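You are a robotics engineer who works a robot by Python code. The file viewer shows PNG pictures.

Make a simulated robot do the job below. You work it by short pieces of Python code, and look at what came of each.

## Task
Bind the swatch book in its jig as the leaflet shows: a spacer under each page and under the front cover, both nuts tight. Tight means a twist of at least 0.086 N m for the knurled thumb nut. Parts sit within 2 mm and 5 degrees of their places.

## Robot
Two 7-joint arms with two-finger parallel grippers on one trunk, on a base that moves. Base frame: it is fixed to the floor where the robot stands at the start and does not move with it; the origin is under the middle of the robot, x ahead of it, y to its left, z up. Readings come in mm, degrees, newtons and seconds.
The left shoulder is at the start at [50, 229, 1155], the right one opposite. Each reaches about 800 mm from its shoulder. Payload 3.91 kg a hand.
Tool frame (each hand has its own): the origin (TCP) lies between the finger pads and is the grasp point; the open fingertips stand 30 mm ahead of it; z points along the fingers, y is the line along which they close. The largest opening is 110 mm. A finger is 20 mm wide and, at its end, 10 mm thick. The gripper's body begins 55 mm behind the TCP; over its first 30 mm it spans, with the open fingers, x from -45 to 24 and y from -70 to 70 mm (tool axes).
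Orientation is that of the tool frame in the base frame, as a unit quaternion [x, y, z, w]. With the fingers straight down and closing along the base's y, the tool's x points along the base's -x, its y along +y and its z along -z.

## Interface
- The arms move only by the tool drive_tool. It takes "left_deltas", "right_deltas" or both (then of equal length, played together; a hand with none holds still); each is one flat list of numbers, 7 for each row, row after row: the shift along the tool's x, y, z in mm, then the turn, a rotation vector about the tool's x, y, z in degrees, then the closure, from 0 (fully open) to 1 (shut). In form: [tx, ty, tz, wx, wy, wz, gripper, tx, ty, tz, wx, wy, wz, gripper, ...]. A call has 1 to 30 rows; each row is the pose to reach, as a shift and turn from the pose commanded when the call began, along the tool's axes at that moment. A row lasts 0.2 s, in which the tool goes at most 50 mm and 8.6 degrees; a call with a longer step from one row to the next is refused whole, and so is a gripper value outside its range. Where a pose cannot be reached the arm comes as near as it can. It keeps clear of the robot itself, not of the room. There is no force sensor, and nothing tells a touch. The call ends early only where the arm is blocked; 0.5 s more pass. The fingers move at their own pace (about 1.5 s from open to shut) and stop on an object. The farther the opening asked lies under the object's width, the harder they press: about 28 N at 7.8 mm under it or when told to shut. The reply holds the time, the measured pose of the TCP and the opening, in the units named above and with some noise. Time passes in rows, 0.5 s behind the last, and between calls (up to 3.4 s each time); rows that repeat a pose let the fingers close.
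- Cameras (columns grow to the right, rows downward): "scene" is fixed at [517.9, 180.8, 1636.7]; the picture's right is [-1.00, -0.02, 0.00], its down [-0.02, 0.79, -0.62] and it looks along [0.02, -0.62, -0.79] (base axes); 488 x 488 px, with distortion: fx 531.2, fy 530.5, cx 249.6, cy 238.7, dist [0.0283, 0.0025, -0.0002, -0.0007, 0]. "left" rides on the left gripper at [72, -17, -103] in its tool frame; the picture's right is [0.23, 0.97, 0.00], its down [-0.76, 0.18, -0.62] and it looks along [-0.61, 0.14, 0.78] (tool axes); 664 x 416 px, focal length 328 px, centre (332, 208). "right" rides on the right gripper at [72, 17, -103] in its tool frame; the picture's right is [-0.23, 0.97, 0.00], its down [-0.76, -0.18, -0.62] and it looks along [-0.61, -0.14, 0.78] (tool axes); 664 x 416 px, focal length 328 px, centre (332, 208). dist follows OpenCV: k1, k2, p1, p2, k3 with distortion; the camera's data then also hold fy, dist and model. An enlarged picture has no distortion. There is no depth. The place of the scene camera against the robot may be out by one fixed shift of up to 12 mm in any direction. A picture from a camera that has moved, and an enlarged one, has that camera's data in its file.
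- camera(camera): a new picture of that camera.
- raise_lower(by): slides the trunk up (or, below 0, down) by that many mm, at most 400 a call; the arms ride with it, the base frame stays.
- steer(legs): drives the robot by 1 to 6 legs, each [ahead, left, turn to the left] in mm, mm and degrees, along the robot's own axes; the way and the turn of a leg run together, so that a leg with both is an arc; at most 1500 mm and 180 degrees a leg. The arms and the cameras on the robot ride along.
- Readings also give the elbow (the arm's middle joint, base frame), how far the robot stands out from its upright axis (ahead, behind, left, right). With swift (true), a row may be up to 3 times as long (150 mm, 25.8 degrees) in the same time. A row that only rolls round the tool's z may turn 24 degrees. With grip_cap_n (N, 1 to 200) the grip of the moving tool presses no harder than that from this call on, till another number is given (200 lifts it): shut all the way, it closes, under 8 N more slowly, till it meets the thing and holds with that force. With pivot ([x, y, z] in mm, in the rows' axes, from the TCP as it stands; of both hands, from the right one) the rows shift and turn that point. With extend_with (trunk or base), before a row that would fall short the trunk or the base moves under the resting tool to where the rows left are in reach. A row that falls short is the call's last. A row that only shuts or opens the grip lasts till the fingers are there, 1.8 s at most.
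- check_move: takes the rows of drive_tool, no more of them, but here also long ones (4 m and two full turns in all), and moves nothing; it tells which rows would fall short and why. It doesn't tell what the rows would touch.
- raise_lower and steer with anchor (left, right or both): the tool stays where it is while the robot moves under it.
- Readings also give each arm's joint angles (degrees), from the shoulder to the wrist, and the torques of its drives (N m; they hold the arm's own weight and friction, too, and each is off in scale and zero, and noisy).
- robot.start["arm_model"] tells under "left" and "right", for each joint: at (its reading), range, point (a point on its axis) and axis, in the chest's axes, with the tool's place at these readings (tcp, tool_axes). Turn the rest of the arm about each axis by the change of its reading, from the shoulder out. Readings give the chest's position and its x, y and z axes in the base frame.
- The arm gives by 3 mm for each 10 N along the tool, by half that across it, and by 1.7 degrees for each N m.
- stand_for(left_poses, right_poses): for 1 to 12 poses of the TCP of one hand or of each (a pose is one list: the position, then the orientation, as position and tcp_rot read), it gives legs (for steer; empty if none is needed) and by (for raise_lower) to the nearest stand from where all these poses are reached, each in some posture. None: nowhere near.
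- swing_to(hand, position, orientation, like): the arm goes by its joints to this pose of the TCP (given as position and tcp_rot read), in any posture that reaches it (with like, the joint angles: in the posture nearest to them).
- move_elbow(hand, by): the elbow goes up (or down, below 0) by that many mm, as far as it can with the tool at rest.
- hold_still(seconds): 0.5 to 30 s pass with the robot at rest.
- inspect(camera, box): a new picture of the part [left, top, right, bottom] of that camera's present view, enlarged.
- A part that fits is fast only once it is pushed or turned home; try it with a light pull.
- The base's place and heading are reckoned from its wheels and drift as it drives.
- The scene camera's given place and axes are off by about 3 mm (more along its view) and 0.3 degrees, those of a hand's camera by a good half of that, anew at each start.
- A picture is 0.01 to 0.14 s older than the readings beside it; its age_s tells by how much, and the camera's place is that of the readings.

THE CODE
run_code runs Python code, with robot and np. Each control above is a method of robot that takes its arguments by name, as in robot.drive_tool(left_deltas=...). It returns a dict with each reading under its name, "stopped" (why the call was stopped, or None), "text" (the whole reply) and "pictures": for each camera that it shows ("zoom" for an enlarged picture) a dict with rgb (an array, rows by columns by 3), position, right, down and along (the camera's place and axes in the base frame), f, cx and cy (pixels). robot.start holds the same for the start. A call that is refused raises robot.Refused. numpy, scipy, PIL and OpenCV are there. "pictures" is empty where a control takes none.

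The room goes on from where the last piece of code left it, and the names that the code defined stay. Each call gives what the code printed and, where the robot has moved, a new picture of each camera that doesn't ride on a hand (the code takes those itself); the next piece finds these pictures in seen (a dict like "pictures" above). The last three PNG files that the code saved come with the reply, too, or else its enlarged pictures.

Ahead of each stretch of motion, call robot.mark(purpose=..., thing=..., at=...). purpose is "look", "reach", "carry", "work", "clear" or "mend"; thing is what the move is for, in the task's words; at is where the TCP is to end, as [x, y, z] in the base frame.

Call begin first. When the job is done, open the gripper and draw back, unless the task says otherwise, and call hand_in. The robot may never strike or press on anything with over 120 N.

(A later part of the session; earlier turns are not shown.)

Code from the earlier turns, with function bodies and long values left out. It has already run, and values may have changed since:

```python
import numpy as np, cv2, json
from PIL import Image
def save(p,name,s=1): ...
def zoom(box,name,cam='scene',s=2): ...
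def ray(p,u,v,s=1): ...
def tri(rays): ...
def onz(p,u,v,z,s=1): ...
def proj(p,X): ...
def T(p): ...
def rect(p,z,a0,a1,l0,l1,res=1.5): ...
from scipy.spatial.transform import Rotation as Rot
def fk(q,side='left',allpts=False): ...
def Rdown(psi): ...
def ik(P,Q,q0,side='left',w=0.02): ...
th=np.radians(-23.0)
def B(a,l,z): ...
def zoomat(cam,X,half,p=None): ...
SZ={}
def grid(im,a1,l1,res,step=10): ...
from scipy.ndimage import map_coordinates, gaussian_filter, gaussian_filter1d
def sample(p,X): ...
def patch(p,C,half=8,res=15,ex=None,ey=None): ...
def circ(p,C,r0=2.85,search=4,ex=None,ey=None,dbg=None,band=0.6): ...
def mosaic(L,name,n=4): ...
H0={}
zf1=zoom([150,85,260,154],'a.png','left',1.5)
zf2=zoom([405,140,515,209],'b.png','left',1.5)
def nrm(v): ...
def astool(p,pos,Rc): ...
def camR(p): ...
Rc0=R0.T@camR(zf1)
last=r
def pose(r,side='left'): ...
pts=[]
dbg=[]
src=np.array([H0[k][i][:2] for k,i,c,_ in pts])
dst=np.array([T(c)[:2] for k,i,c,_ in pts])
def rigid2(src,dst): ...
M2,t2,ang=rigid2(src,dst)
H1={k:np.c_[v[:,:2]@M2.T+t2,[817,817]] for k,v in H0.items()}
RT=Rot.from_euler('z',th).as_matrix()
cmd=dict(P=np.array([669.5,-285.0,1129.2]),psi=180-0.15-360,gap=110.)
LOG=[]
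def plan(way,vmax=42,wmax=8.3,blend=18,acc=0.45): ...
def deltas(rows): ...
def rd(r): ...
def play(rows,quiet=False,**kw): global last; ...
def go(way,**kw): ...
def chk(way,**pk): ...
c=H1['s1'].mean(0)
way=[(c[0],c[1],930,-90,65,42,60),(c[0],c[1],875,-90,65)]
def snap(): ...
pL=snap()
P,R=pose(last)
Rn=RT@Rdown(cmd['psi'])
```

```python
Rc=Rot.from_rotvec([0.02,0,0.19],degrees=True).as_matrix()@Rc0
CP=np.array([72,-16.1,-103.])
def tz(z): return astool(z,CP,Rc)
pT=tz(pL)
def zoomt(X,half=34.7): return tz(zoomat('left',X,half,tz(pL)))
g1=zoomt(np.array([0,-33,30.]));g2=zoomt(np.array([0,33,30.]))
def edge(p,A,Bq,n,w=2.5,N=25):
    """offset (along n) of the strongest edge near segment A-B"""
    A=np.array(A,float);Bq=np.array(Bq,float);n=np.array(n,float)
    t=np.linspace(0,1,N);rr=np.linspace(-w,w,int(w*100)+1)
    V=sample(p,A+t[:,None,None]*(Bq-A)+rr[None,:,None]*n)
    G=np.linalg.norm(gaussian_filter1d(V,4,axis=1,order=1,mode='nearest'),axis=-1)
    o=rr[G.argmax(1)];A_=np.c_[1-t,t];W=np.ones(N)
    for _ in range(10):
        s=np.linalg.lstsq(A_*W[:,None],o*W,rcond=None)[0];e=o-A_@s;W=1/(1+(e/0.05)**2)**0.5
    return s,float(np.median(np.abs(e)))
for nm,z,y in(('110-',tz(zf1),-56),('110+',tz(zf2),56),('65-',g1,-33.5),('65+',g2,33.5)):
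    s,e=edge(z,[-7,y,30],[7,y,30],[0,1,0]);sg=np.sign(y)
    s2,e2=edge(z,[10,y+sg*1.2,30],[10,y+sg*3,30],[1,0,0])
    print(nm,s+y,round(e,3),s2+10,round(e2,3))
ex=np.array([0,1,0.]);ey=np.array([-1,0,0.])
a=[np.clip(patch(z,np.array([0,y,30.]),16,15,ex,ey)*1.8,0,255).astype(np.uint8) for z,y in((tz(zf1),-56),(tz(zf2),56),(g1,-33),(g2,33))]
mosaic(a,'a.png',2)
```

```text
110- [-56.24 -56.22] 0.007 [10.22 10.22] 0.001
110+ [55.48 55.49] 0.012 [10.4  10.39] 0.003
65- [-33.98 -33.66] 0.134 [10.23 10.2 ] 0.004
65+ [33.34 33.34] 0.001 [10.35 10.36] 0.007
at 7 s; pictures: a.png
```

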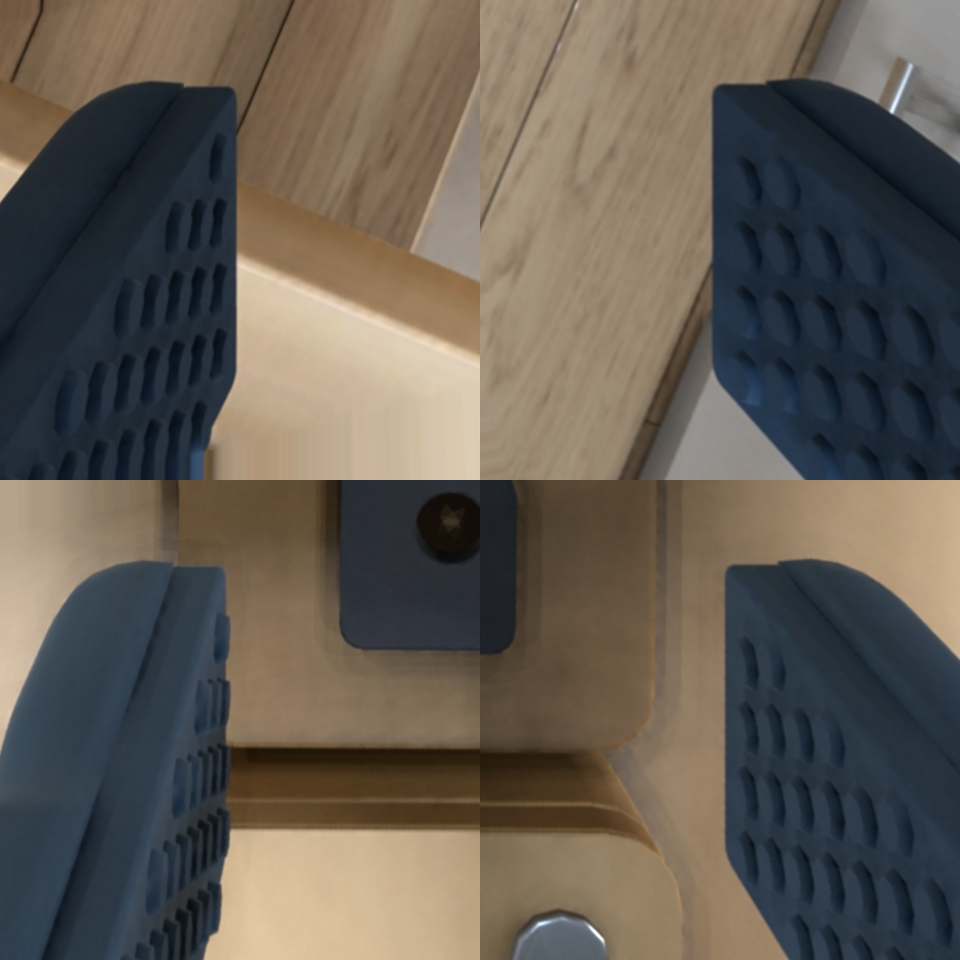

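```python
CP=np.array([71.6,-15.75,-102.7])
def w2t(X): return (np.array(X)-cmd['P'])@Rdown(cmd['psi'])
def t2w(X): return cmd['P']+np.array(X)@Rdown(cmd['psi']).T
def pair(Xa,Xb,r0=2.85,search=4,dbg=None,span=38.0):
    """two holes (tool-frame guesses) -> tool-frame points with the depth from their spacing"""
    o=[]
    for X in(Xa,Xb):
        z=zoomt(X);o.append(circ(z,X,r0=r0,search=search,ex=ex,ey=ey,dbg=dbg))
    a,b=o[0][0],o[1][0];k=span/np.linalg.norm(a-b)
    return CP+(a-CP)*k,CP+(b-CP)*k,[np.round([x[1]*k,x[2],x[3]],2) for x in o]
dbg=[]
for k in['s1','s2','yellow','blue']:
    a,b,inf=pair(*w2t(H1[k]),dbg=dbg);print(k,a,b,t2w(a),t2w(b),H1[k].ravel(),inf)
mosaic(dbg,'a.png')
save(zoomt(w2t(H1['s1'].mean(0)),45),'b.png',1.5)
```

```text
s1 [ -0.83 -19.21  59.99] [-1.12 18.78 59.99] [645.05 -46.1  815.01] [607.05 -45.81 815.01] [644.91 -47.03 817.   606.76 -46.83 817.  ] [array([2.89, 0.02, 0.97]), array([2.89, 0.02, 0.75])]
s2 [ 37.18 -18.73  60.08] [36.84 19.27 60.08] [644.57 -84.11 814.92] [606.57 -83.77 814.92] [644.64 -85.04 817.   606.49 -84.83 817.  ] [array([2.96, 0.04, 0.88]), array([2.95, 0.05, 0.88])]
yellow [ -25.33 -154.6    58.83] [ -25.58 -116.61   58.83] [780.44 -21.6  816.17] [742.44 -21.35 816.17] [781.27 -21.57 817.   743.1  -21.38 817.  ] [array([2.85, 0.01, 1.  ]), array([2.84, 0.02, 1.  ])]
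blue [ -73.59 -173.97   58.68] [ -70.7  -136.08   58.68] [799.81  26.67 816.32] [761.92  23.78 816.32] [800.81  27.14 817.   762.73  24.21 817.  ] [array([2.84, 0.02, 1.  ]), array([2.84, 0.02, 1.  ])]
at 7 s; pictures: a.png, b.png
```

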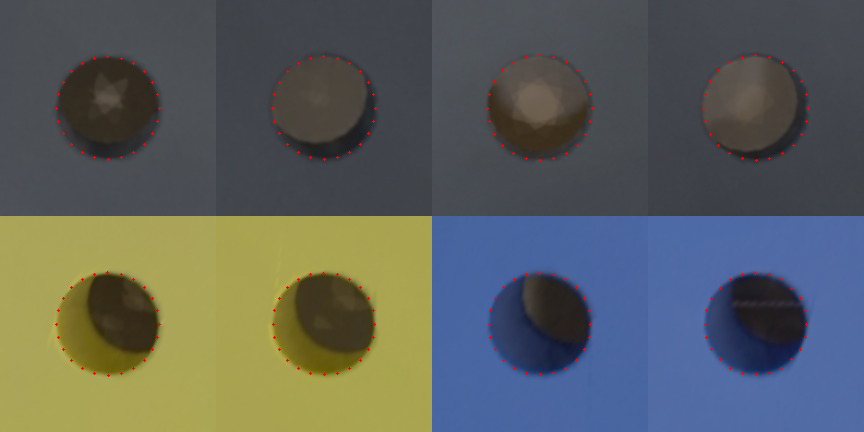

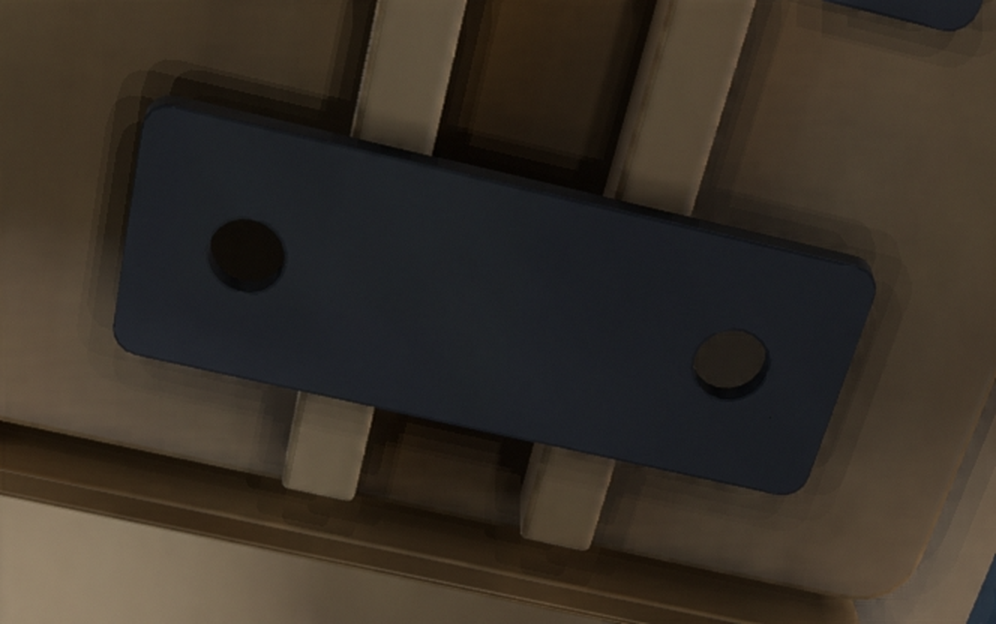

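```python
def pairpose(a,b):
    """a: hole at -y, b: hole at +y (tool frame) -> centre, turn about tool z"""
    return (a+b)/2,np.degrees(np.arctan2(-(b-a)[0],(b-a)[1]))
a,b,inf=pair(*w2t(H1['s1']));m,dr=pairpose(a,b)
G=t2w(m);tgt=(G[0],G[1],G[2]+26,cmd['psi']-dr)
print(tgt)
rows=plan([(tgt[0],tgt[1],tgt[2]+12,tgt[3],64,20),(*tgt,64,12)],acc=0.25)
rows=np.vstack([rows,rows[-1]]);print(rows)
play(rows)
pL=snap();dbg=[]
a,b,inf=pair([0,-19,26],[0,19,26],dbg=dbg);print(a,b,inf,pairpose(a,b))
save(zoomt(np.array([0,0,28.]),75),'a.png',1.5)
```

```text
(np.float64(626.0493721952936), np.float64(-45.96399242594436), np.float64(841.03368076171), np.float64(-90.43176406073336))
[[625.88 -46.7  869.88 -90.1   64.77]
 [626.   -46.2  857.86 -90.33  64.24]
 [626.05 -45.96 846.15 -90.43  64.  ]
 [626.05 -45.96 841.03 -90.43  64.  ]
 [626.05 -45.96 841.03 -90.43  64.  ]]
t 8.0 n 5 cmd [626.05 -45.96 841.03] -90.43 err [1.86 0.17 0.07] 0.02 tilt [-0.1   0.06] gap 64.4 q [84.1, 62.8, -111.4, 131.8, -110.4, 72.5, -17.4] chest [ 319.11 -275.74 1152.4 ] None
[ -0.1  -18.37  26.48] [-0.07 19.63 26.48] [array([2.9 , 0.01, 0.89]), array([2.9 , 0.03, 0.76])] (array([-0.09,  0.63, 26.48]), np.float64(-0.041355848395485915))
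at 8 s; pictures: scene, a.png
```

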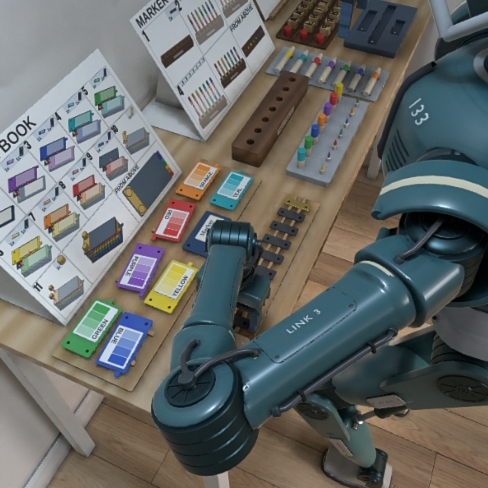

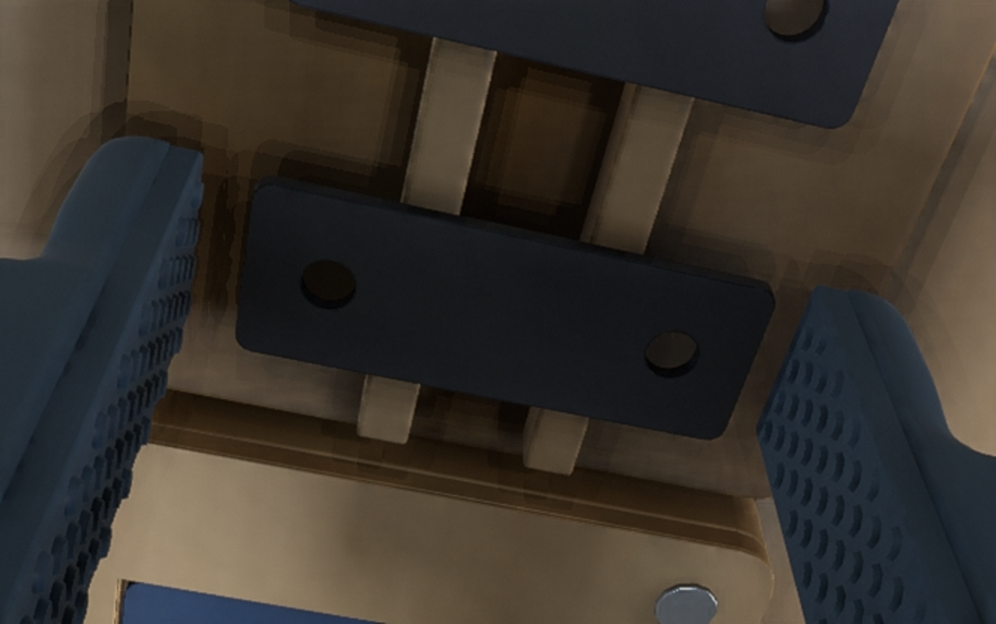

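```python
def grip(g,**kw): return play([np.r_[cmd['P'],cmd['psi'],g]],**kw)
grip(52)
pL=snap();a,b,inf=pair([0,-19,26],[0,19,26]);print(a,b,inf,pairpose(a,b))
assert 52.5<last['left_finger_gap']<58
P=cmd['P']
robot.mark(purpose='carry',thing='spacer',at=list(B(635.7,95.4,847)))
go([(P[0],P[1],885,cmd['psi'],52,30,25),(635.7,95.4,915,cmd['psi'],52)])
pL=snap();save(pL,'a.png',1.5)
dbg=[];a,b,inf=pair([0,-19,26],[0,19,26],dbg=dbg);print(a,b,inf,pairpose(a,b))
save(zoomt(np.array([0,0,70.]),60),'b.png',1.5)
```

```text
t 8.6 n 1 cmd [626.05 -45.96 841.03] -90.43 err [ 1.62 -0.04  0.17] 0.02 tilt [-0.1   0.06] gap 55.5 q [84.1, 62.8, -111.4, 131.9, -110.4, 72.5, -17.4] chest [ 319.14 -275.83 1152.4 ] None
[ -0.45 -18.99  26.54] [-0.29 19.01 26.54] [array([2.99, 0.04, 0.82]), array([2.92, 0.04, 0.88])] (array([-0.37,  0.01, 26.54]), np.float64(-0.23429670005027123))
t 10.4 n 7 cmd [635.7  95.4 915. ] -90.43 err [ 0.79  0.09 -0.5 ] -0.08 tilt [0. 0.] gap 55.5 q [92.5, 90.0, -102.4, 127.4, -96.0, 82.1, -52.4] chest [ 319.11 -275.74 1152.4 ] None
[ -0.17 -18.98  26.91] [-0.36 19.02 26.91] [array([2.47, 0.1 , 0.6 ]), array([2.81, 0.05, 0.82])] (array([-0.26,  0.02, 26.91]), np.float64(0.2871963524135396))
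at 10 s; pictures: scene, a.png, b.png
```

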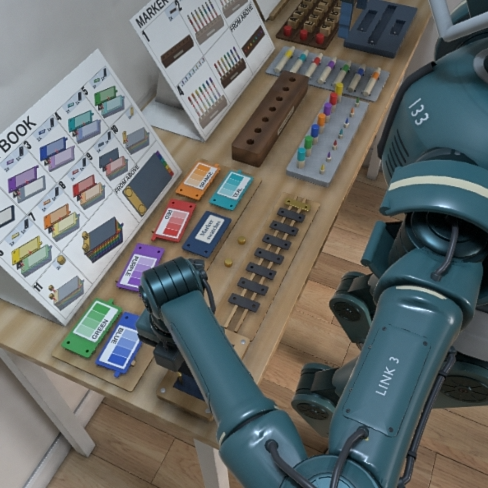

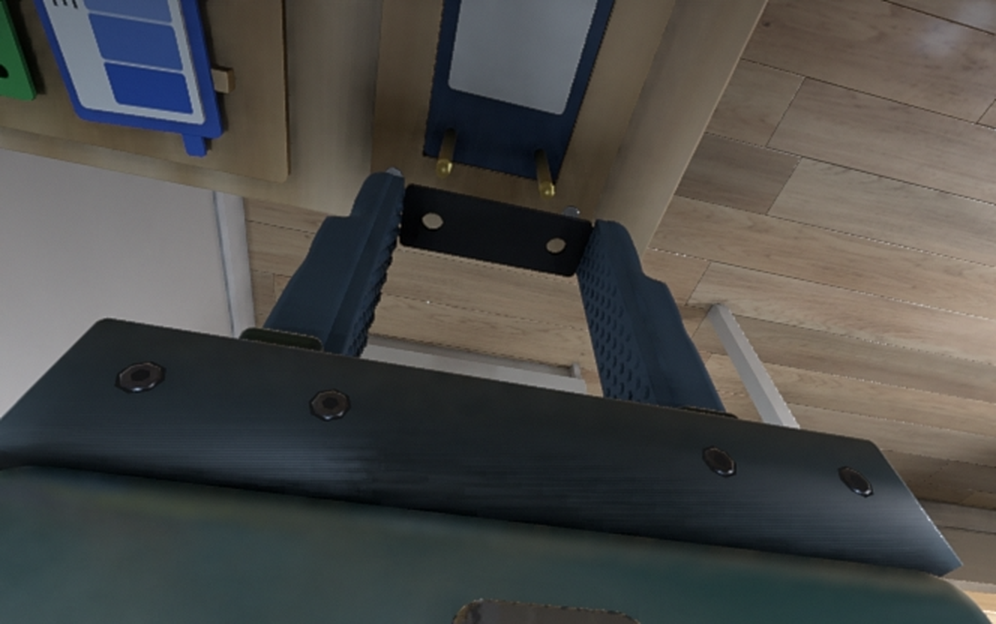

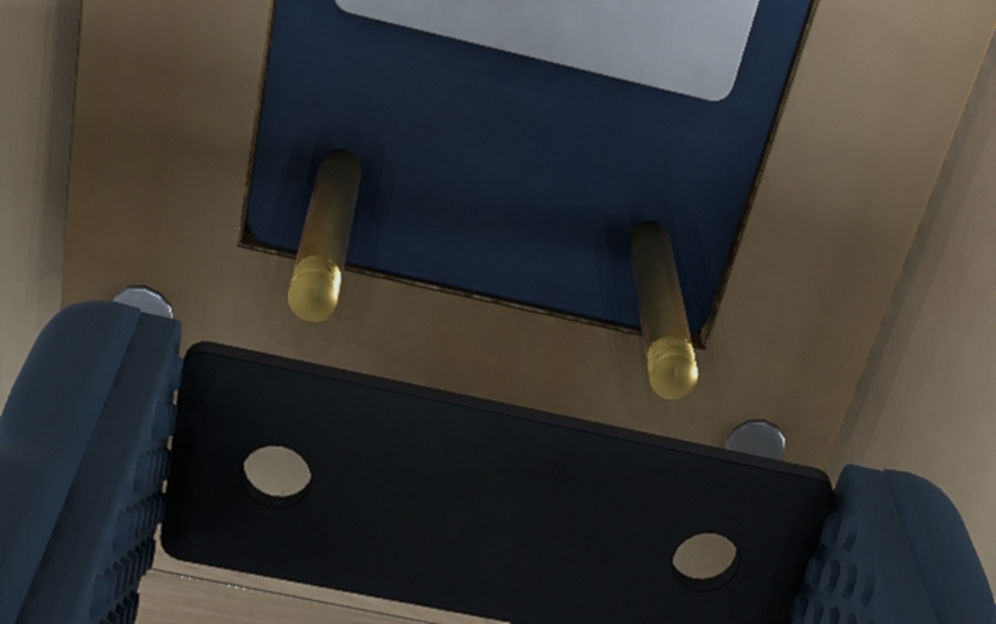

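```python
EX=np.array([1.,0,0]);EY=np.array([0,1.,0]);EZ=np.array([0,0,1.])
def gradalong(p,X,N,rr,sig=3):
    V=sample(p,X[:,None,:]+rr[None,:,None]*N[:,None,:]);V=np.sqrt(np.maximum(V,0)+4)
    return np.linalg.norm(gaussian_filter1d(V,sig,axis=1,order=1,mode='nearest'),axis=-1)
def fitcurve(p,C,model,search=2.0,dbg=None,fitr=True):
    """model(C)-> points, normals (3D), with the shift of C in the tool's x,y"""
    C=np.array(C,float)
    if search>0:
        X,N=model(C);best=None
        for st,rg in((0.25,search),):
            g=np.arange(-rg,rg+1e-6,st);D=np.stack(np.meshgrid(g,g,indexing='ij'),-1).reshape(-1,2);D=np.c_[D,np.zeros(len(D))]
            Xs=X[None]+D[:,None,:]
            G=np.linalg.norm(np.sqrt(np.maximum(sample(p,Xs+0.2*N),0)+4)-np.sqrt(np.maximum(sample(p,Xs-0.2*N),0)+4),axis=-1)
            C=C+D[np.sqrt(G).sum(1).argmax()]
    dr=0
    for bd in(0.4,0.3,0.22,0.2):
        X,N=model(C);X=X+dr*N;rr=np.linspace(-bd-0.25,bd+0.25,int((2*bd+0.5)/0.015))
        G=gradalong(p,X,N,rr);G[:,np.abs(rr)>bd]=0;o=rr[G.argmax(1)];w=G.max(1)
        # sensitivity: image-normal motion per unit shift
        u0=proj(p,X);un=proj(p,X+0.01*N)-u0
        Tn=np.cross(N,nrm(C-p['position'])) if model.view else np.cross(N,EZ)
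        ut=proj(p,X+0.01*Tn)-u0;nn=np.c_[-ut[:,1],ut[:,0]];den=(un*nn).sum(1)
        A=np.c_[((proj(p,X+0.01*EX)-u0)*nn).sum(1)/den,((proj(p,X+0.01*EY)-u0)*nn).sum(1)/den,np.ones(len(X))]
        ww=np.sqrt(np.minimum(w/np.median(w),1.5));W=ww.copy();reg=np.array([[0,0,0.3 if fitr else 100.]])
        for _ in range(8):
            s=np.linalg.lstsq(np.vstack([A*W[:,None],reg]),np.r_[o*W,-dr*reg[0,2]],rcond=None)[0];e=o-A@s;W=ww/(1+(e/0.05)**2)**0.5
        C=C+[s[0],s[1],0];dr+=s[2]
    if dbg is not None:
        P=np.clip(patch(p,C,6,18,EY,-EX),0,255);P=(255*(P/255)**0.5).astype(np.uint8).copy()
        X,N=model(C);X=X+dr*N;o_=p['position'];Xp=o_+(X-o_)*((C[2]-o_[2])/(X[:,2]-o_[2]))[:,None]-C
        for q in Xp[::2]: cv2.circle(P,(int(108+18*q[1]),int(108-18*q[0])),1,(255,0,0),-1)
        dbg.append(P)
    return C,dr,float(np.median(np.abs(e))),float((np.abs(e)<0.1).mean())
def holemodel(r=2.87,t=2.0,bottom=True):
    ang=np.linspace(0,2*np.pi,72,endpoint=False);U=np.c_[np.cos(ang),np.sin(ang),0*ang]
    def m(C):
        X=C+r*U;N=U
        if bottom:
            Xb=C+r*U+t*EZ;Xp=CP+(Xb-CP)*((C[2]-CP[2])/(C[2]+t-CP[2]));vis=np.linalg.norm(Xp-C,axis=1)<r-0.45
            X=np.vstack([X,Xb[vis]]);N=np.vstack([N,U[vis]])
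        return X,N
    m.view=False;return m
def postmodel(r=2.5,L=(5,16)):
    def m(C):
        v=nrm(C-CP);d=nrm(EZ-v*(v@EZ));s=np.cross(v,d)
        a=np.linspace(-np.pi/2,np.pi/2,41);N=-np.cos(a)[:,None]*d+np.sin(a)[:,None]*s;X=C+r*N
        if L:
            zz=np.linspace(*L,10)
            for sg in(-1,1): X=np.vstack([X,C+sg*r*s+zz[:,None]*EZ]);N=np.vstack([N,np.tile(sg*s,(10,1))])
        return X,N
    m.view=True;return m
def pair2(Xa,Xb,model,search=2.0,dbg=None,span=38.0,it=2):
    Xs=[np.array(Xa,float),np.array(Xb,float)];Z=[zoomt(X) for X in Xs]
    for i in range(it):
        o=[fitcurve(z,X,model,search=search if i==0 else 0,dbg=dbg if i==it-1 else None) for z,X in zip(Z,Xs)]
        a,b=o[0][0],o[1][0];k=span/np.linalg.norm(a-b);Xs=[CP+(a-CP)*k,CP+(b-CP)*k]
    return Xs[0],Xs[1],[np.round(x[1:],2) for x in o]
dbg=[]
ha,hb,inf=pair2([0,-19,26.5],[0,19,26.5],holemodel(2.9),dbg=dbg);print(ha,hb,inf,pairpose(ha,hb))
pa,pb,inf=pair2([0,-19,66],[0,19,66],postmodel(),search=4,dbg=dbg);print(pa,pb,inf,pairpose(pa,pb),t2w(pa),t2w(pb))
mosaic(dbg,'a.png')
save(zoomt(pa+[0,0,15]),'b.png',1.5)
```

```text
[ -0.71 -18.98  26.84] [-0.42 19.02 26.84] [array([0.04, 0.04, 0.76]), array([0.01, 0.04, 0.76])] (array([-0.57,  0.02, 26.84]), np.float64(-0.4396714919523764))
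[  0.17 -19.27  63.23] [ 0.27 18.73 63.23] [array([0.02, 0.02, 0.97]), array([0.03, 0.02, 0.92])] (array([ 0.22, -0.27, 63.23]), np.float64(-0.15795800961728684)) [654.97  95.09 851.77] [616.97  95.27 851.77]
at 10 s; pictures: a.png, b.png
```

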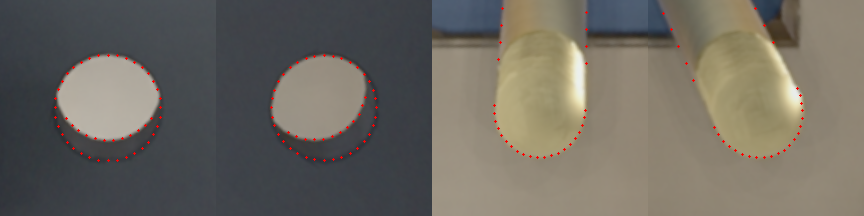

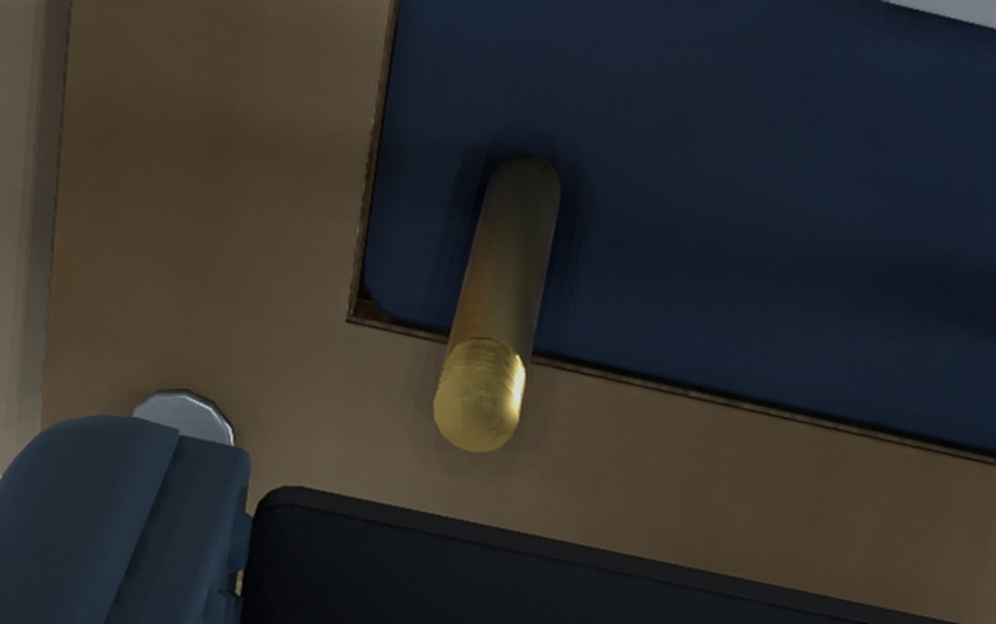

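```python
def footmodel(r=2.5,L=(-20,-2)):
    def m(C):
        v=nrm((C-CP)*[1,1,0]);s=np.cross(EZ,v)
        a=np.linspace(-np.pi/2,np.pi/2,41);N=-np.cos(a)[:,None]*v+np.sin(a)[:,None]*s;X=C+r*N
        zz=np.linspace(*L,14)
        for sg in(-1,1): X=np.vstack([X,C+sg*r*s+zz[:,None]*EZ]);N=np.vstack([N,np.tile(sg*s,(14,1))])
        return X,N
    m.view=True;return m
dbg=[]
fa,fb,inf=pair2(pa+[0,0,37],pb+[0,0,37],footmodel(),search=1.5,dbg=dbg);print(fa,fb,inf,t2w(fa),t2w(fb))
MP=np.array([72.1,-16.0,-104.7])
def picpose(p):
    R=RT.T@camR(p)@Rc.T;P=T(p['position'])-R@MP
    psi=np.degrees(np.arctan2(R[1,0],R[0,0]));psi=(psi-cmd['psi']+180)%360-180
    return P-cmd['P'],round(psi,2),np.degrees(R[:2,2])
print(picpose(pL))
POST=np.array([t2w(pa),t2w(pb)]);FOOT=np.array([t2w(fa),t2w(fb)])
def align(ha,hb,Wa,Wb):
    """tool pose that puts the held holes over the world points"""
    h=(hb-ha)[:2];w=(Wb-Wa)[:2]
    psi=np.degrees(np.arctan2(w[1],w[0])+np.arctan2(h[1],h[0]))
    psi=cmd['psi']+(psi-cmd['psi']+180)%360-180
    m=Rdown(psi)@((ha+hb)/2);c=(Wa+Wb)/2-m
    return c[0],c[1],psi,c[2]   # last: TCP height at which the part's top is level with the points
t=align(ha,hb,*POST);print(t)
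mosaic(dbg,'a.png')
go([(t[0],t[1],t[3]+2.5+2+2,t[2],52,14)],acc=0.2)
pL=snap();print(picpose(pL));dbg=[]
ha,hb,inf=pair2(ha,hb,holemodel(2.9),search=0.5,dbg=dbg);print(ha,hb,inf,pairpose(ha,hb))
fa,fb,inf=pair2(*w2t(FOOT),footmodel(L=(-8,-2)),search=1.5,dbg=dbg);print(fa,fb,inf,t2w(fa),t2w(fb))
mosaic(dbg,'b.png');save(zoomt(np.array([0,0,40.]),60),'c.png',1.5)
```

```text
[  0.16 -19.32 100.69] [  0.23  18.68 100.69] [array([0.03, 0.02, 0.94]), array([0.02, 0.02, 0.77])] [655.01  95.1  814.31] [617.01  95.31 814.31]
(array([ 1.81,  0.59, -0.35]), np.float64(0.03), array([-0.05, -0.05]))
(np.float64(635.9769714817581), np.float64(94.61357252444084), np.float64(-90.71347754306849), np.float64(878.6098158985421))
t 11.5 n 4 cmd [635.98  94.61 885.11] -90.71 err [ 1.71 -0.68  0.39] -0.21 tilt [-0.16 -0.03] gap 55.5 q [88.6, 88.3, -104.8, 126.0, -99.7, 77.0, -51.8] chest [ 319.24 -275.79 1152.4 ] None
(array([ 2.21, -1.2 , -0.12]), np.float64(-0.14), array([-0.09, -0.03]))
[ -0.7  -18.99  26.79] [-0.41 19.01 26.79] [array([-0.  ,  0.04,  0.83]), array([-0.01,  0.02,  0.74])] (array([-0.55,  0.01, 26.79]), np.float64(-0.43571812858240994))
[ -1.77 -18.09  70.8 ] [-1.37 19.9  70.8 ] [array([0.02, 0.02, 0.9 ]), array([0.02, 0.02, 0.83])] [654.09  96.16 814.31] [616.09  96.23 814.31]
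at 12 s; pictures: scene, a.png, b.png, c.png
```

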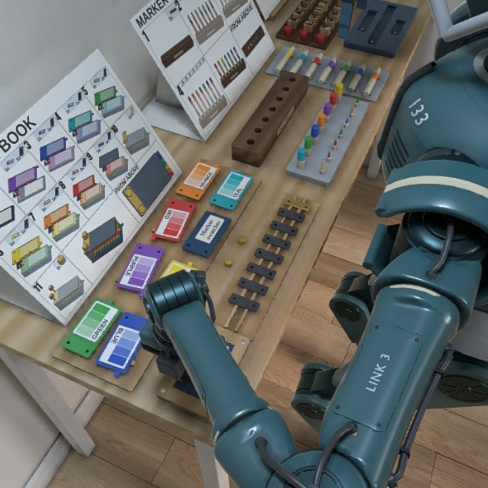

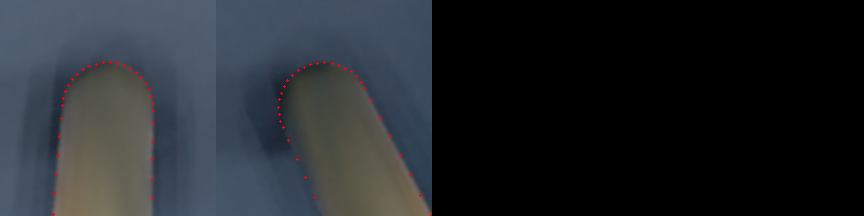

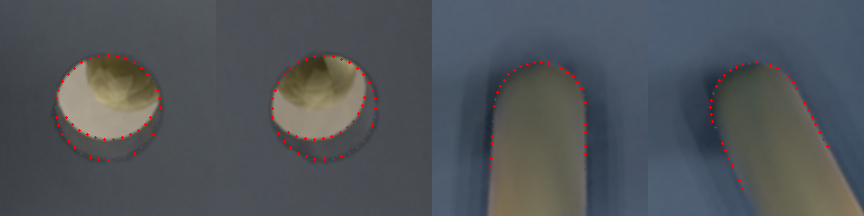

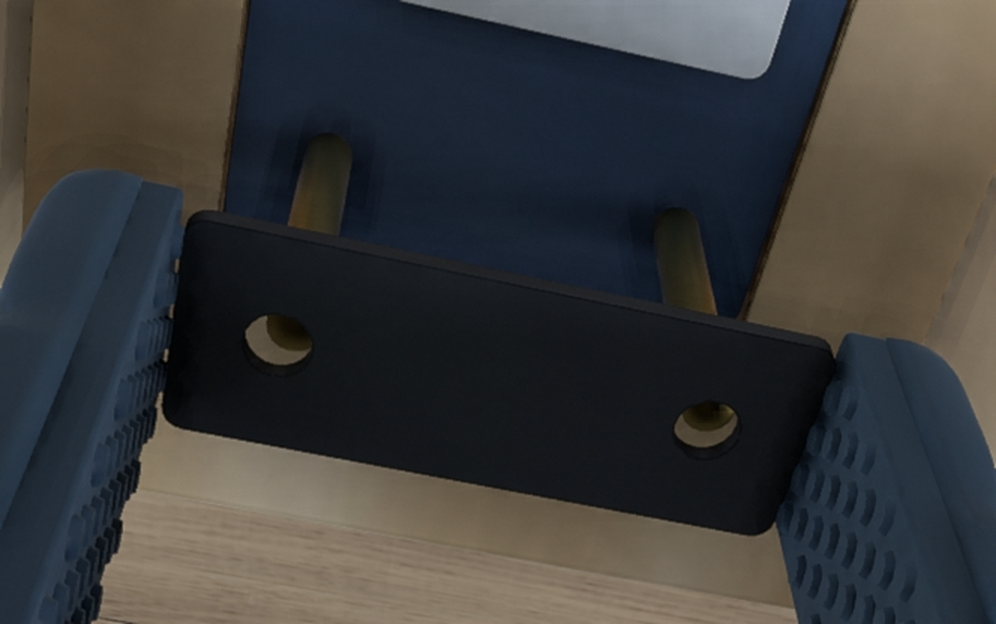

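```python
Fw=np.array([t2w(fa),t2w(fb)])
t=align(ha,hb,*Fw);print(t)
go([(t[0],t[1],cmd['P'][2]-1.5,t[2],52,3),(t[0],t[1],cmd['P'][2]-3.0,t[2],52,3)],blend=1)
pL=snap();print(picpose(pL));dbg=[]
ha2,hb2,inf=pair2(ha,hb,holemodel(2.9),search=0.5,dbg=dbg);print(ha2,hb2,inf,pairpose(ha2,hb2))
fa,fb,inf=pair2(*w2t(Fw),footmodel(L=(-8,-2)),search=1.5,dbg=dbg);print(fa,fb,inf,pairpose(fa,fb),t2w(fa),t2w(fb))
mosaic(dbg,'b.png')
```

```text
(np.float64(635.092238088099), np.float64(95.64474035999739), np.float64(-90.53702795954483), np.float64(841.094261330436))
t 12.3 n 2 cmd [635.09  95.64 882.11] -90.54 err [ 2.69 -1.67  0.29] -0.39 tilt [-0.16 -0.03] gap 55.5 q [88.3, 88.4, -105.0, 125.9, -100.0, 76.6, -52.0] chest [ 319.14 -275.83 1152.4 ] None
(array([ 2.35, -0.4 , -0.03]), np.float64(-0.35), array([-0.09, -0.04]))
[ -0.66 -19.01  26.68] [-0.37 18.99 26.68] [array([0.01, 0.02, 0.78]), array([-0.02,  0.02,  0.76])] (array([-0.52, -0.01, 26.68]), np.float64(-0.438164186465712))
[ -0.48 -18.91  68.11] [-0.09 19.08 68.11] [array([0.02, 0.02, 0.9 ]), array([0.01, 0.02, 0.83])] (array([-0.28,  0.09, 68.11]), np.float64(-0.5948337544300165)) [654.01  95.95 814.  ] [616.01  95.91 814.  ]
at 12 s; pictures: scene, b.png
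```

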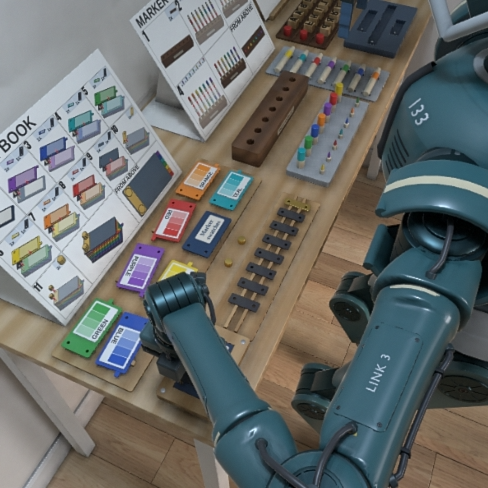

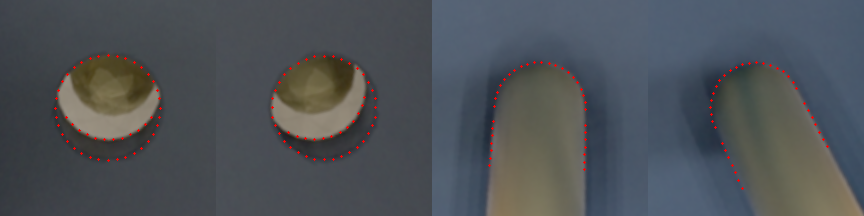

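```python
z=zoomt(np.array([35,0,67.]),62)
im=np.clip(patch(z,np.array([30,0,67.]),42,11,EY,-EX)*1.7,0,255).astype(np.uint8);Image.fromarray(im).save('a.png')
for y in(-29.6,29.6):
    rr=np.linspace(-2,2,81);V=sample(z,np.array([[x,y,67.] for x in np.linspace(28,40,13)])[:,None,:]+rr[None,:,None]*EY).mean(0)
    print(y,[(round(y+r_,2),int(v.mean())) for r_,v in zip(rr[::2],V[::2])])
zs=SZ['jig']
for a0 in(600.6,660.1):
    rr=np.linspace(-2,2,41);V=sample(zs,np.array([[B(a0+r_,l,817) for r_ in rr] for l in np.linspace(20,60,21)])).mean(0)
    print([(round(a0+r_,1),int(v[0]-v[2])) for r_,v in zip(rr,V)])
```

```text
-29.6 [(np.float64(-31.6), 89), (np.float64(-31.5), 89), (np.float64(-31.4), 89), (np.float64(-31.3), 89), (np.float64(-31.2), 89), (np.float64(-31.1), 89), (np.float64(-31.0), 89), (np.float64(-30.9), 89), (np.float64(-30.8), 89), (np.float64(-30.7), 89), (np.float64(-30.6), 89), (np.float64(-30.5), 89), (np.float64(-30.4), 89), (np.float64(-30.3), 90), (np.float64(-30.2), 91), (np.float64(-30.1), 92), (np.float64(-30.0), 90), (np.float64(-29.9), 84), (np.float64(-29.8), 76), (np.float64(-29.7), 69), (np.float64(-29.6), 58), (np.float64(-29.5), 46), (np.float64(-29.4), 35), (np.float64(-29.3), 36), (np.float64(-29.2), 36), (np.float64(-29.1), 36), (np.float64(-29.0), 35), (np.float64(-28.9), 35), (np.float64(-28.8), 35), (np.float64(-28.7), 36), (np.float64(-28.6), 36), (np.float64(-28.5), 36), (np.float64(-28.4), 37), (np.float64(-28.3), 37), (np.float64(-28.2), 37), (np.float64(-28.1), 37), (np.float64(-28.0), 37), (np.float64(-27.9), 37), (np.float64(-27.8), 37), (np.float64(-27.7), 38), (np.float64(-27.6), 38)]
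29.6 [(np.float64(27.6), 40), (np.float64(27.7), 40), (np.float64(27.8), 39), (np.float64(27.9), 39), (np.float64(28.0), 39), (np.float64(28.1), 38), (np.float64(28.2), 37), (np.float64(28.3), 34), (np.float64(28.4), 28), (np.float64(28.5), 20), (np.float64(28.6), 14), (np.float64(28.7), 13), (np.float64(28.8), 18), (np.float64(28.9), 28), (np.float64(29.0), 38), (np.float64(29.1), 43), (np.float64(29.2), 45), (np.float64(29.3), 48), (np.float64(29.4), 56), (np.float64(29.5), 68), (np.float64(29.6), 79), (np.float64(29.7), 87), (np.float64(29.8), 90), (np.float64(29.9), 92), (np.float64(30.0), 92), (np.float64(30.1), 92), (np.float64(30.2), 92), (np.float64(30.3), 92), (np.float64(30.4), 92), (np.float64(30.5), 93), (np.float64(30.6), 93), (np.float64(30.7), 93), (np.float64(30.8), 93), (np.float64(30.9), 93), (np.float64(31.0), 93), (np.float64(31.1), 93), (np.float64(31.2), 93), (np.float64(31.3), 93), (np.float64(31.4), 93), (np.float64(31.5), 93), (np.float64(31.6), 93)]
[(np.float64(598.6), 41), (np.float64(598.7), 41), (np.float64(598.8), 41), (np.float64(598.9), 41), (np.float64(599.0), 41), (np.float64(599.1), 41), (np.float64(599.2), 41), (np.float64(599.3), 41), (np.float64(599.4), 41), (np.float64(599.5), 41), (np.float64(599.6), 40), (np.float64(599.7), 39), (np.float64(599.8), 38), (np.float64(599.9), 37), (np.float64(600.0), 34), (np.float64(600.1), 32), (np.float64(600.2), 28), (np.float64(600.3), 24), (np.float64(600.4), 19), (np.float64(600.5), 14), (np.float64(600.6), 8), (np.float64(600.7), 2), (np.float64(600.8), -3), (np.float64(600.9), -9), (np.float64(601.0), -15), (np.float64(601.1), -20), (np.float64(601.2), -24), (np.float64(601.3), -27), (np.float64(601.4), -30), (np.float64(601.5), -32), (np.float64(601.6), -34), (np.float64(601.7), -35), (np.float64(601.8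), -36), (np.float64(601.9), -36), (np.float64(602.0), -36), (np.float64(602.1), -37), (np.float64(602.2), -37), (np.float64(602.3), -37), (np.float64(602.4), -37), (np.float64(602.5), -37), (np.float64(602.6), -37)]
[(np.float64(658.1), -38), (np.float64(658.2), -37), (np.float64(658.3), -36), (np.float64(658.4), -35), (np.float64(658.5), -34), (np.float64(658.6), -32), (np.float64(658.7), -29), (np.float64(658.8), -26), (np.float64(658.9), -22), (np.float64(659.0), -17), (np.float64(659.1), -12), (np.float64(659.2), -7), (np.float64(659.3), -1), (np.float64(659.4), 5), (np.float64(659.5), 11), (np.float64(659.6), 16), (np.float64(659.7), 22), (np.float64(659.8), 26), (np.float64(659.9), 31), (np.float64(660.0), 34), (np.float64(660.1), 37), (np.float64(660.2), 39), (np.float64(660.3), 40), (np.float64(660.4), 42), (np.float64(660.5), 42), (np.float64(660.6), 43), (np.float64(660.7), 43), (np.float64(660.8), 43), (np.float64(660.9), 42), (np.float64(661.0), 42), (np.float64(661.1), 42), (np.float64(661.2), 42), (np.float64(661.3), 42), (np.float64(661.4), 41), (np.float64(661.5), 41), (np.float64(661.6), 41), (np.float64(661.7), 41), (np.float64(661.8), 41), (np.float64(661.9), 41), (np.float64(662.0), 41), (np.float64(662.1), 41)]
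at 12 s; pictures: a.png
```

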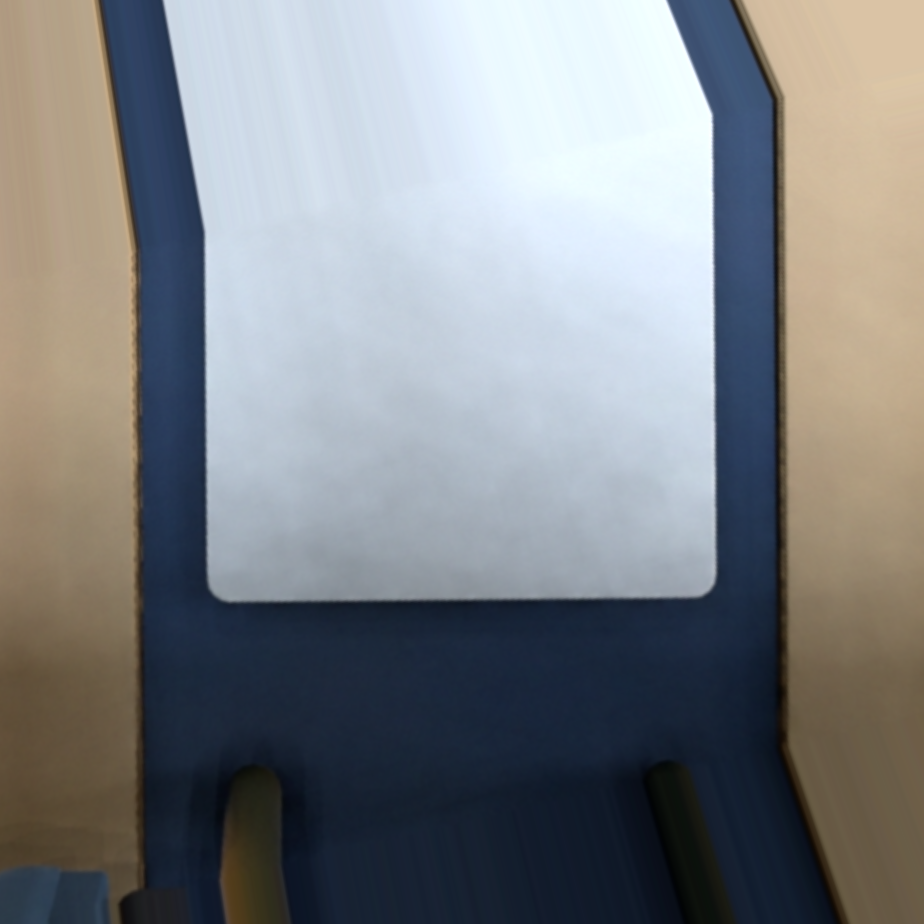

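```python
P=cmd['P'].copy();DES1=(P.copy(),cmd['psi'],ha2,hb2,fa,fb)
go([(P[0],P[1],P[2]-6,cmd['psi'],52,5,2),(P[0],P[1],846.6,cmd['psi'],52,11)],acc=0.15)
pL=snap();print(picpose(pL));dbg=[]
save(zoomt(np.array([0,0,28.]),70),'a.png',1.5)
ta,tb,inf=pair2([0,-19,cmd['P'][2]-851.8],[0,19,cmd['P'][2]-851.8],postmodel(L=(5,14)),search=2,dbg=dbg);print(ta,tb,inf,pairpose(ta,tb),t2w(ta),t2w(tb))
mosaic(dbg,'b.png')
```

```text
t 13.8 n 5 cmd [635.09  95.64 846.6 ] -90.54 err [ 1.9  -1.35  0.6 ] -0.39 tilt [-0.16 -0.03] gap 55.5 q [82.6, 85.9, -107.5, 123.2, -104.7, 69.7, -50.6] chest [ 318.17 -276.35 1158.2 ] None
(array([ 1.92, -1.09, -0.27]), np.float64(-0.31), array([-0.23, -0.02]))
[ -0.64 -18.96  -5.51] [-0.22 19.04 -5.51] [array([0.  , 0.04, 0.84]), array([0.01, 0.05, 0.84])] (array([-0.43,  0.04, -5.51]), np.float64(-0.6290316654805029)) [654.05  96.1  852.11] [616.05  96.04 852.11]
at 14 s; pictures: scene, a.png, b.png
```

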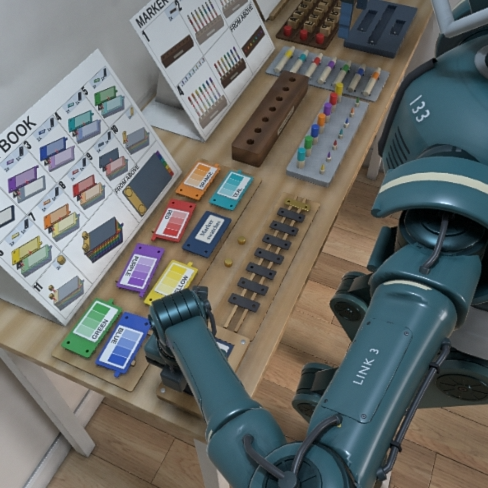

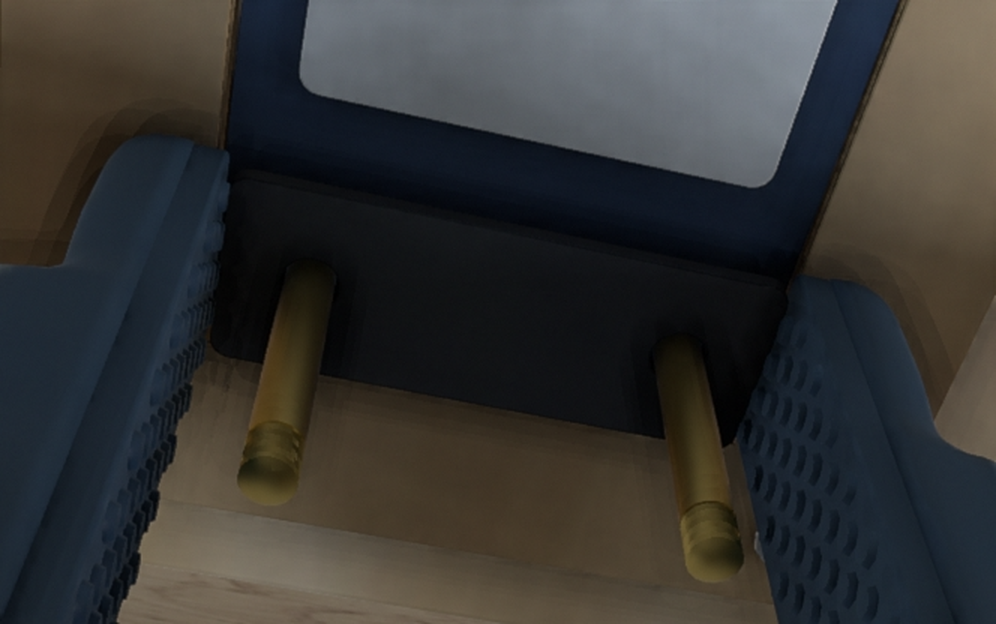

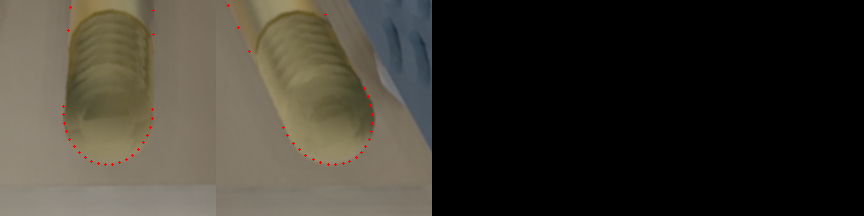

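```python
POSTD=np.array([[654.05,96.05,852.0],[616.05,96.0,852.0]])
OFF=np.array([-0.5,0.3,-0.8])
def pagepose(k,xh=-22):
    """nominal grasp pose; hole 0 is the far one (larger a)"""
    h=H1[k]+OFF;m=h.mean(0);d=h[0]-h[1];n=nrm([d[1],-d[0],0])   # n points to -l
    if k in('purple','red','blue'): n=-n
    psi=np.degrees(np.arctan2(n[1],n[0]));g=m-xh*n
    return g,psi
robot.mark(purpose='clear',thing='spacer',at=list(B(cmd['P'][0],cmd['P'][1],895)))
grip(62)
pL=snap();save(zoomt(np.array([0,0,28.]),70),'a.png',1.5)
g,psi=pagepose('purple');print(g,psi)
P=cmd['P'].copy()
way=[(P[0],P[1],905,cmd['psi'],62,42,16),(g[0],g[1],900,psi,62,42,22),(g[0],g[1],862,psi,62,25)]
rows=plan(way,wmax=8.55);print(len(rows));print(rows)
print(robot.check_move(left_deltas=deltas(rows[:30]))['text'])
```

```text
t 14.3 n 1 cmd [635.09  95.64 846.6 ] -90.54 err [ 2.   -1.32  0.8 ] -0.04 tilt [-0.06 -0.1 ] gap 61.7 q [82.6, 85.9, -107.4, 123.2, -104.7, 69.7, -50.4] chest [ 318.17 -276.35 1158.2 ] None
[837.32 -96.1  816.2 ] 99.27567403623821
27
[[635.09  95.64 857.34 -90.54  62.  ]
 [635.09  95.64 885.68 -90.54  62.  ]
 [642.07  89.03 904.68 -83.98  62.  ]
 [650.87  80.69 904.61 -75.73  62.  ]
 [659.66  72.35 904.39 -67.48  62.  ]
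 [668.45  64.02 904.18 -59.23  62.  ]
 [677.24  55.68 903.96 -50.97  62.  ]
 [686.04  47.34 903.74 -42.72  62.  ]
 [694.83  39.   903.52 -34.47  62.  ]
 [703.62  30.67 903.31 -26.22  62.  ]
 [712.41  22.33 903.09 -17.96  62.  ]
 [721.21  13.99 902.87  -9.71  62.  ]
 [730.     5.66 902.65  -1.46  62.  ]
 [738.79  -2.68 902.44   6.8   62.  ]
 [747.58 -11.02 902.22  15.05  62.  ]
 [756.38 -19.35 902.    23.3   62.  ]
 [765.17 -27.69 901.78  31.55  62.  ]
 [773.96 -36.03 901.57  39.81  62.  ]
 [782.75 -44.36 901.35  48.06  62.  ]
 [791.55 -52.7  901.13  56.31  62.  ]
 [800.34 -61.04 900.91  64.56  62.  ]
 [809.13 -69.37 900.7   72.82  62.  ]
 [817.93 -77.71 900.48  81.07  62.  ]
 [826.71 -86.04 900.22  89.31  62.  ]
 [834.56 -93.48 895.03  96.68  62.  ]
 [837.32 -96.1  872.73  99.28  62.  ]
 [837.32 -96.1  862.    99.28  62.  ]]
every row is in reach
at 14 s; pictures: scene, a.png
```

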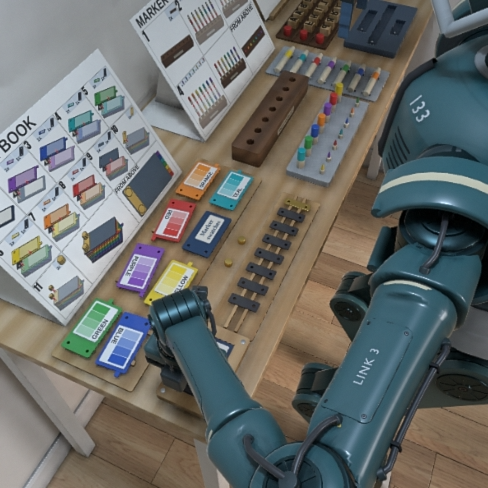

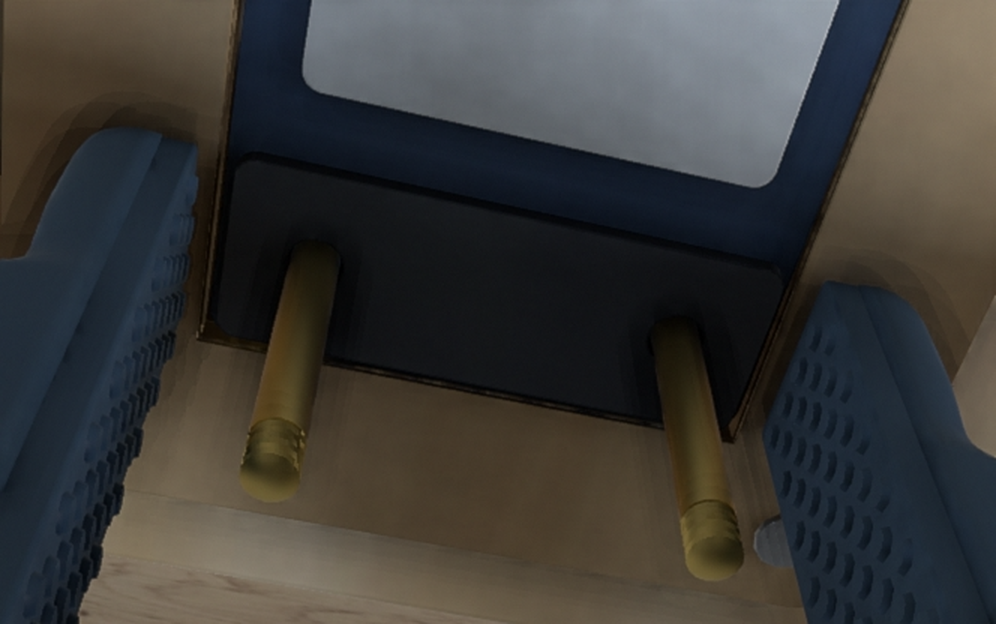

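```python
robot.mark(purpose='reach',thing='purple page',at=list(B(g[0],g[1],842)))
play(rows)
pL=snap();save(pL,'a.png',1.5);dbg=[]
def ordered(Xs): 
    Xs=np.array(Xs);return Xs[np.argsort(Xs[:,1])]
ha,hb,inf=pair2(*ordered(w2t(H1['purple']+OFF)),holemodel(2.85),search=3,dbg=dbg);print(ha,hb,inf,pairpose(ha,hb),t2w(ha),t2w(hb))
mosaic(dbg,'b.png')
```

```text
t 20.2 n 27 cmd [837.32 -96.1  862.  ] 99.28 err [ 2.38 -0.26 -0.2 ] -0.08 tilt [ 0.15 -0.21] gap 61.7 q [85.7, 34.7, -102.0, 83.4, -91.9, 75.1, 148.7] chest [ 318.82 -274.55 1152.5 ] None
[-21.07 -19.89  47.46] [-20.9   18.11  47.46] [array([0.  , 0.01, 0.96]), array([-0.01,  0.02,  0.88])] (array([-20.98,  -0.89,  47.46]), np.float64(-0.24720977398218902)) [ 821.08 -120.1   814.54] [ 858.56 -113.81  814.54]
at 20 s; pictures: scene, a.png, b.png
```

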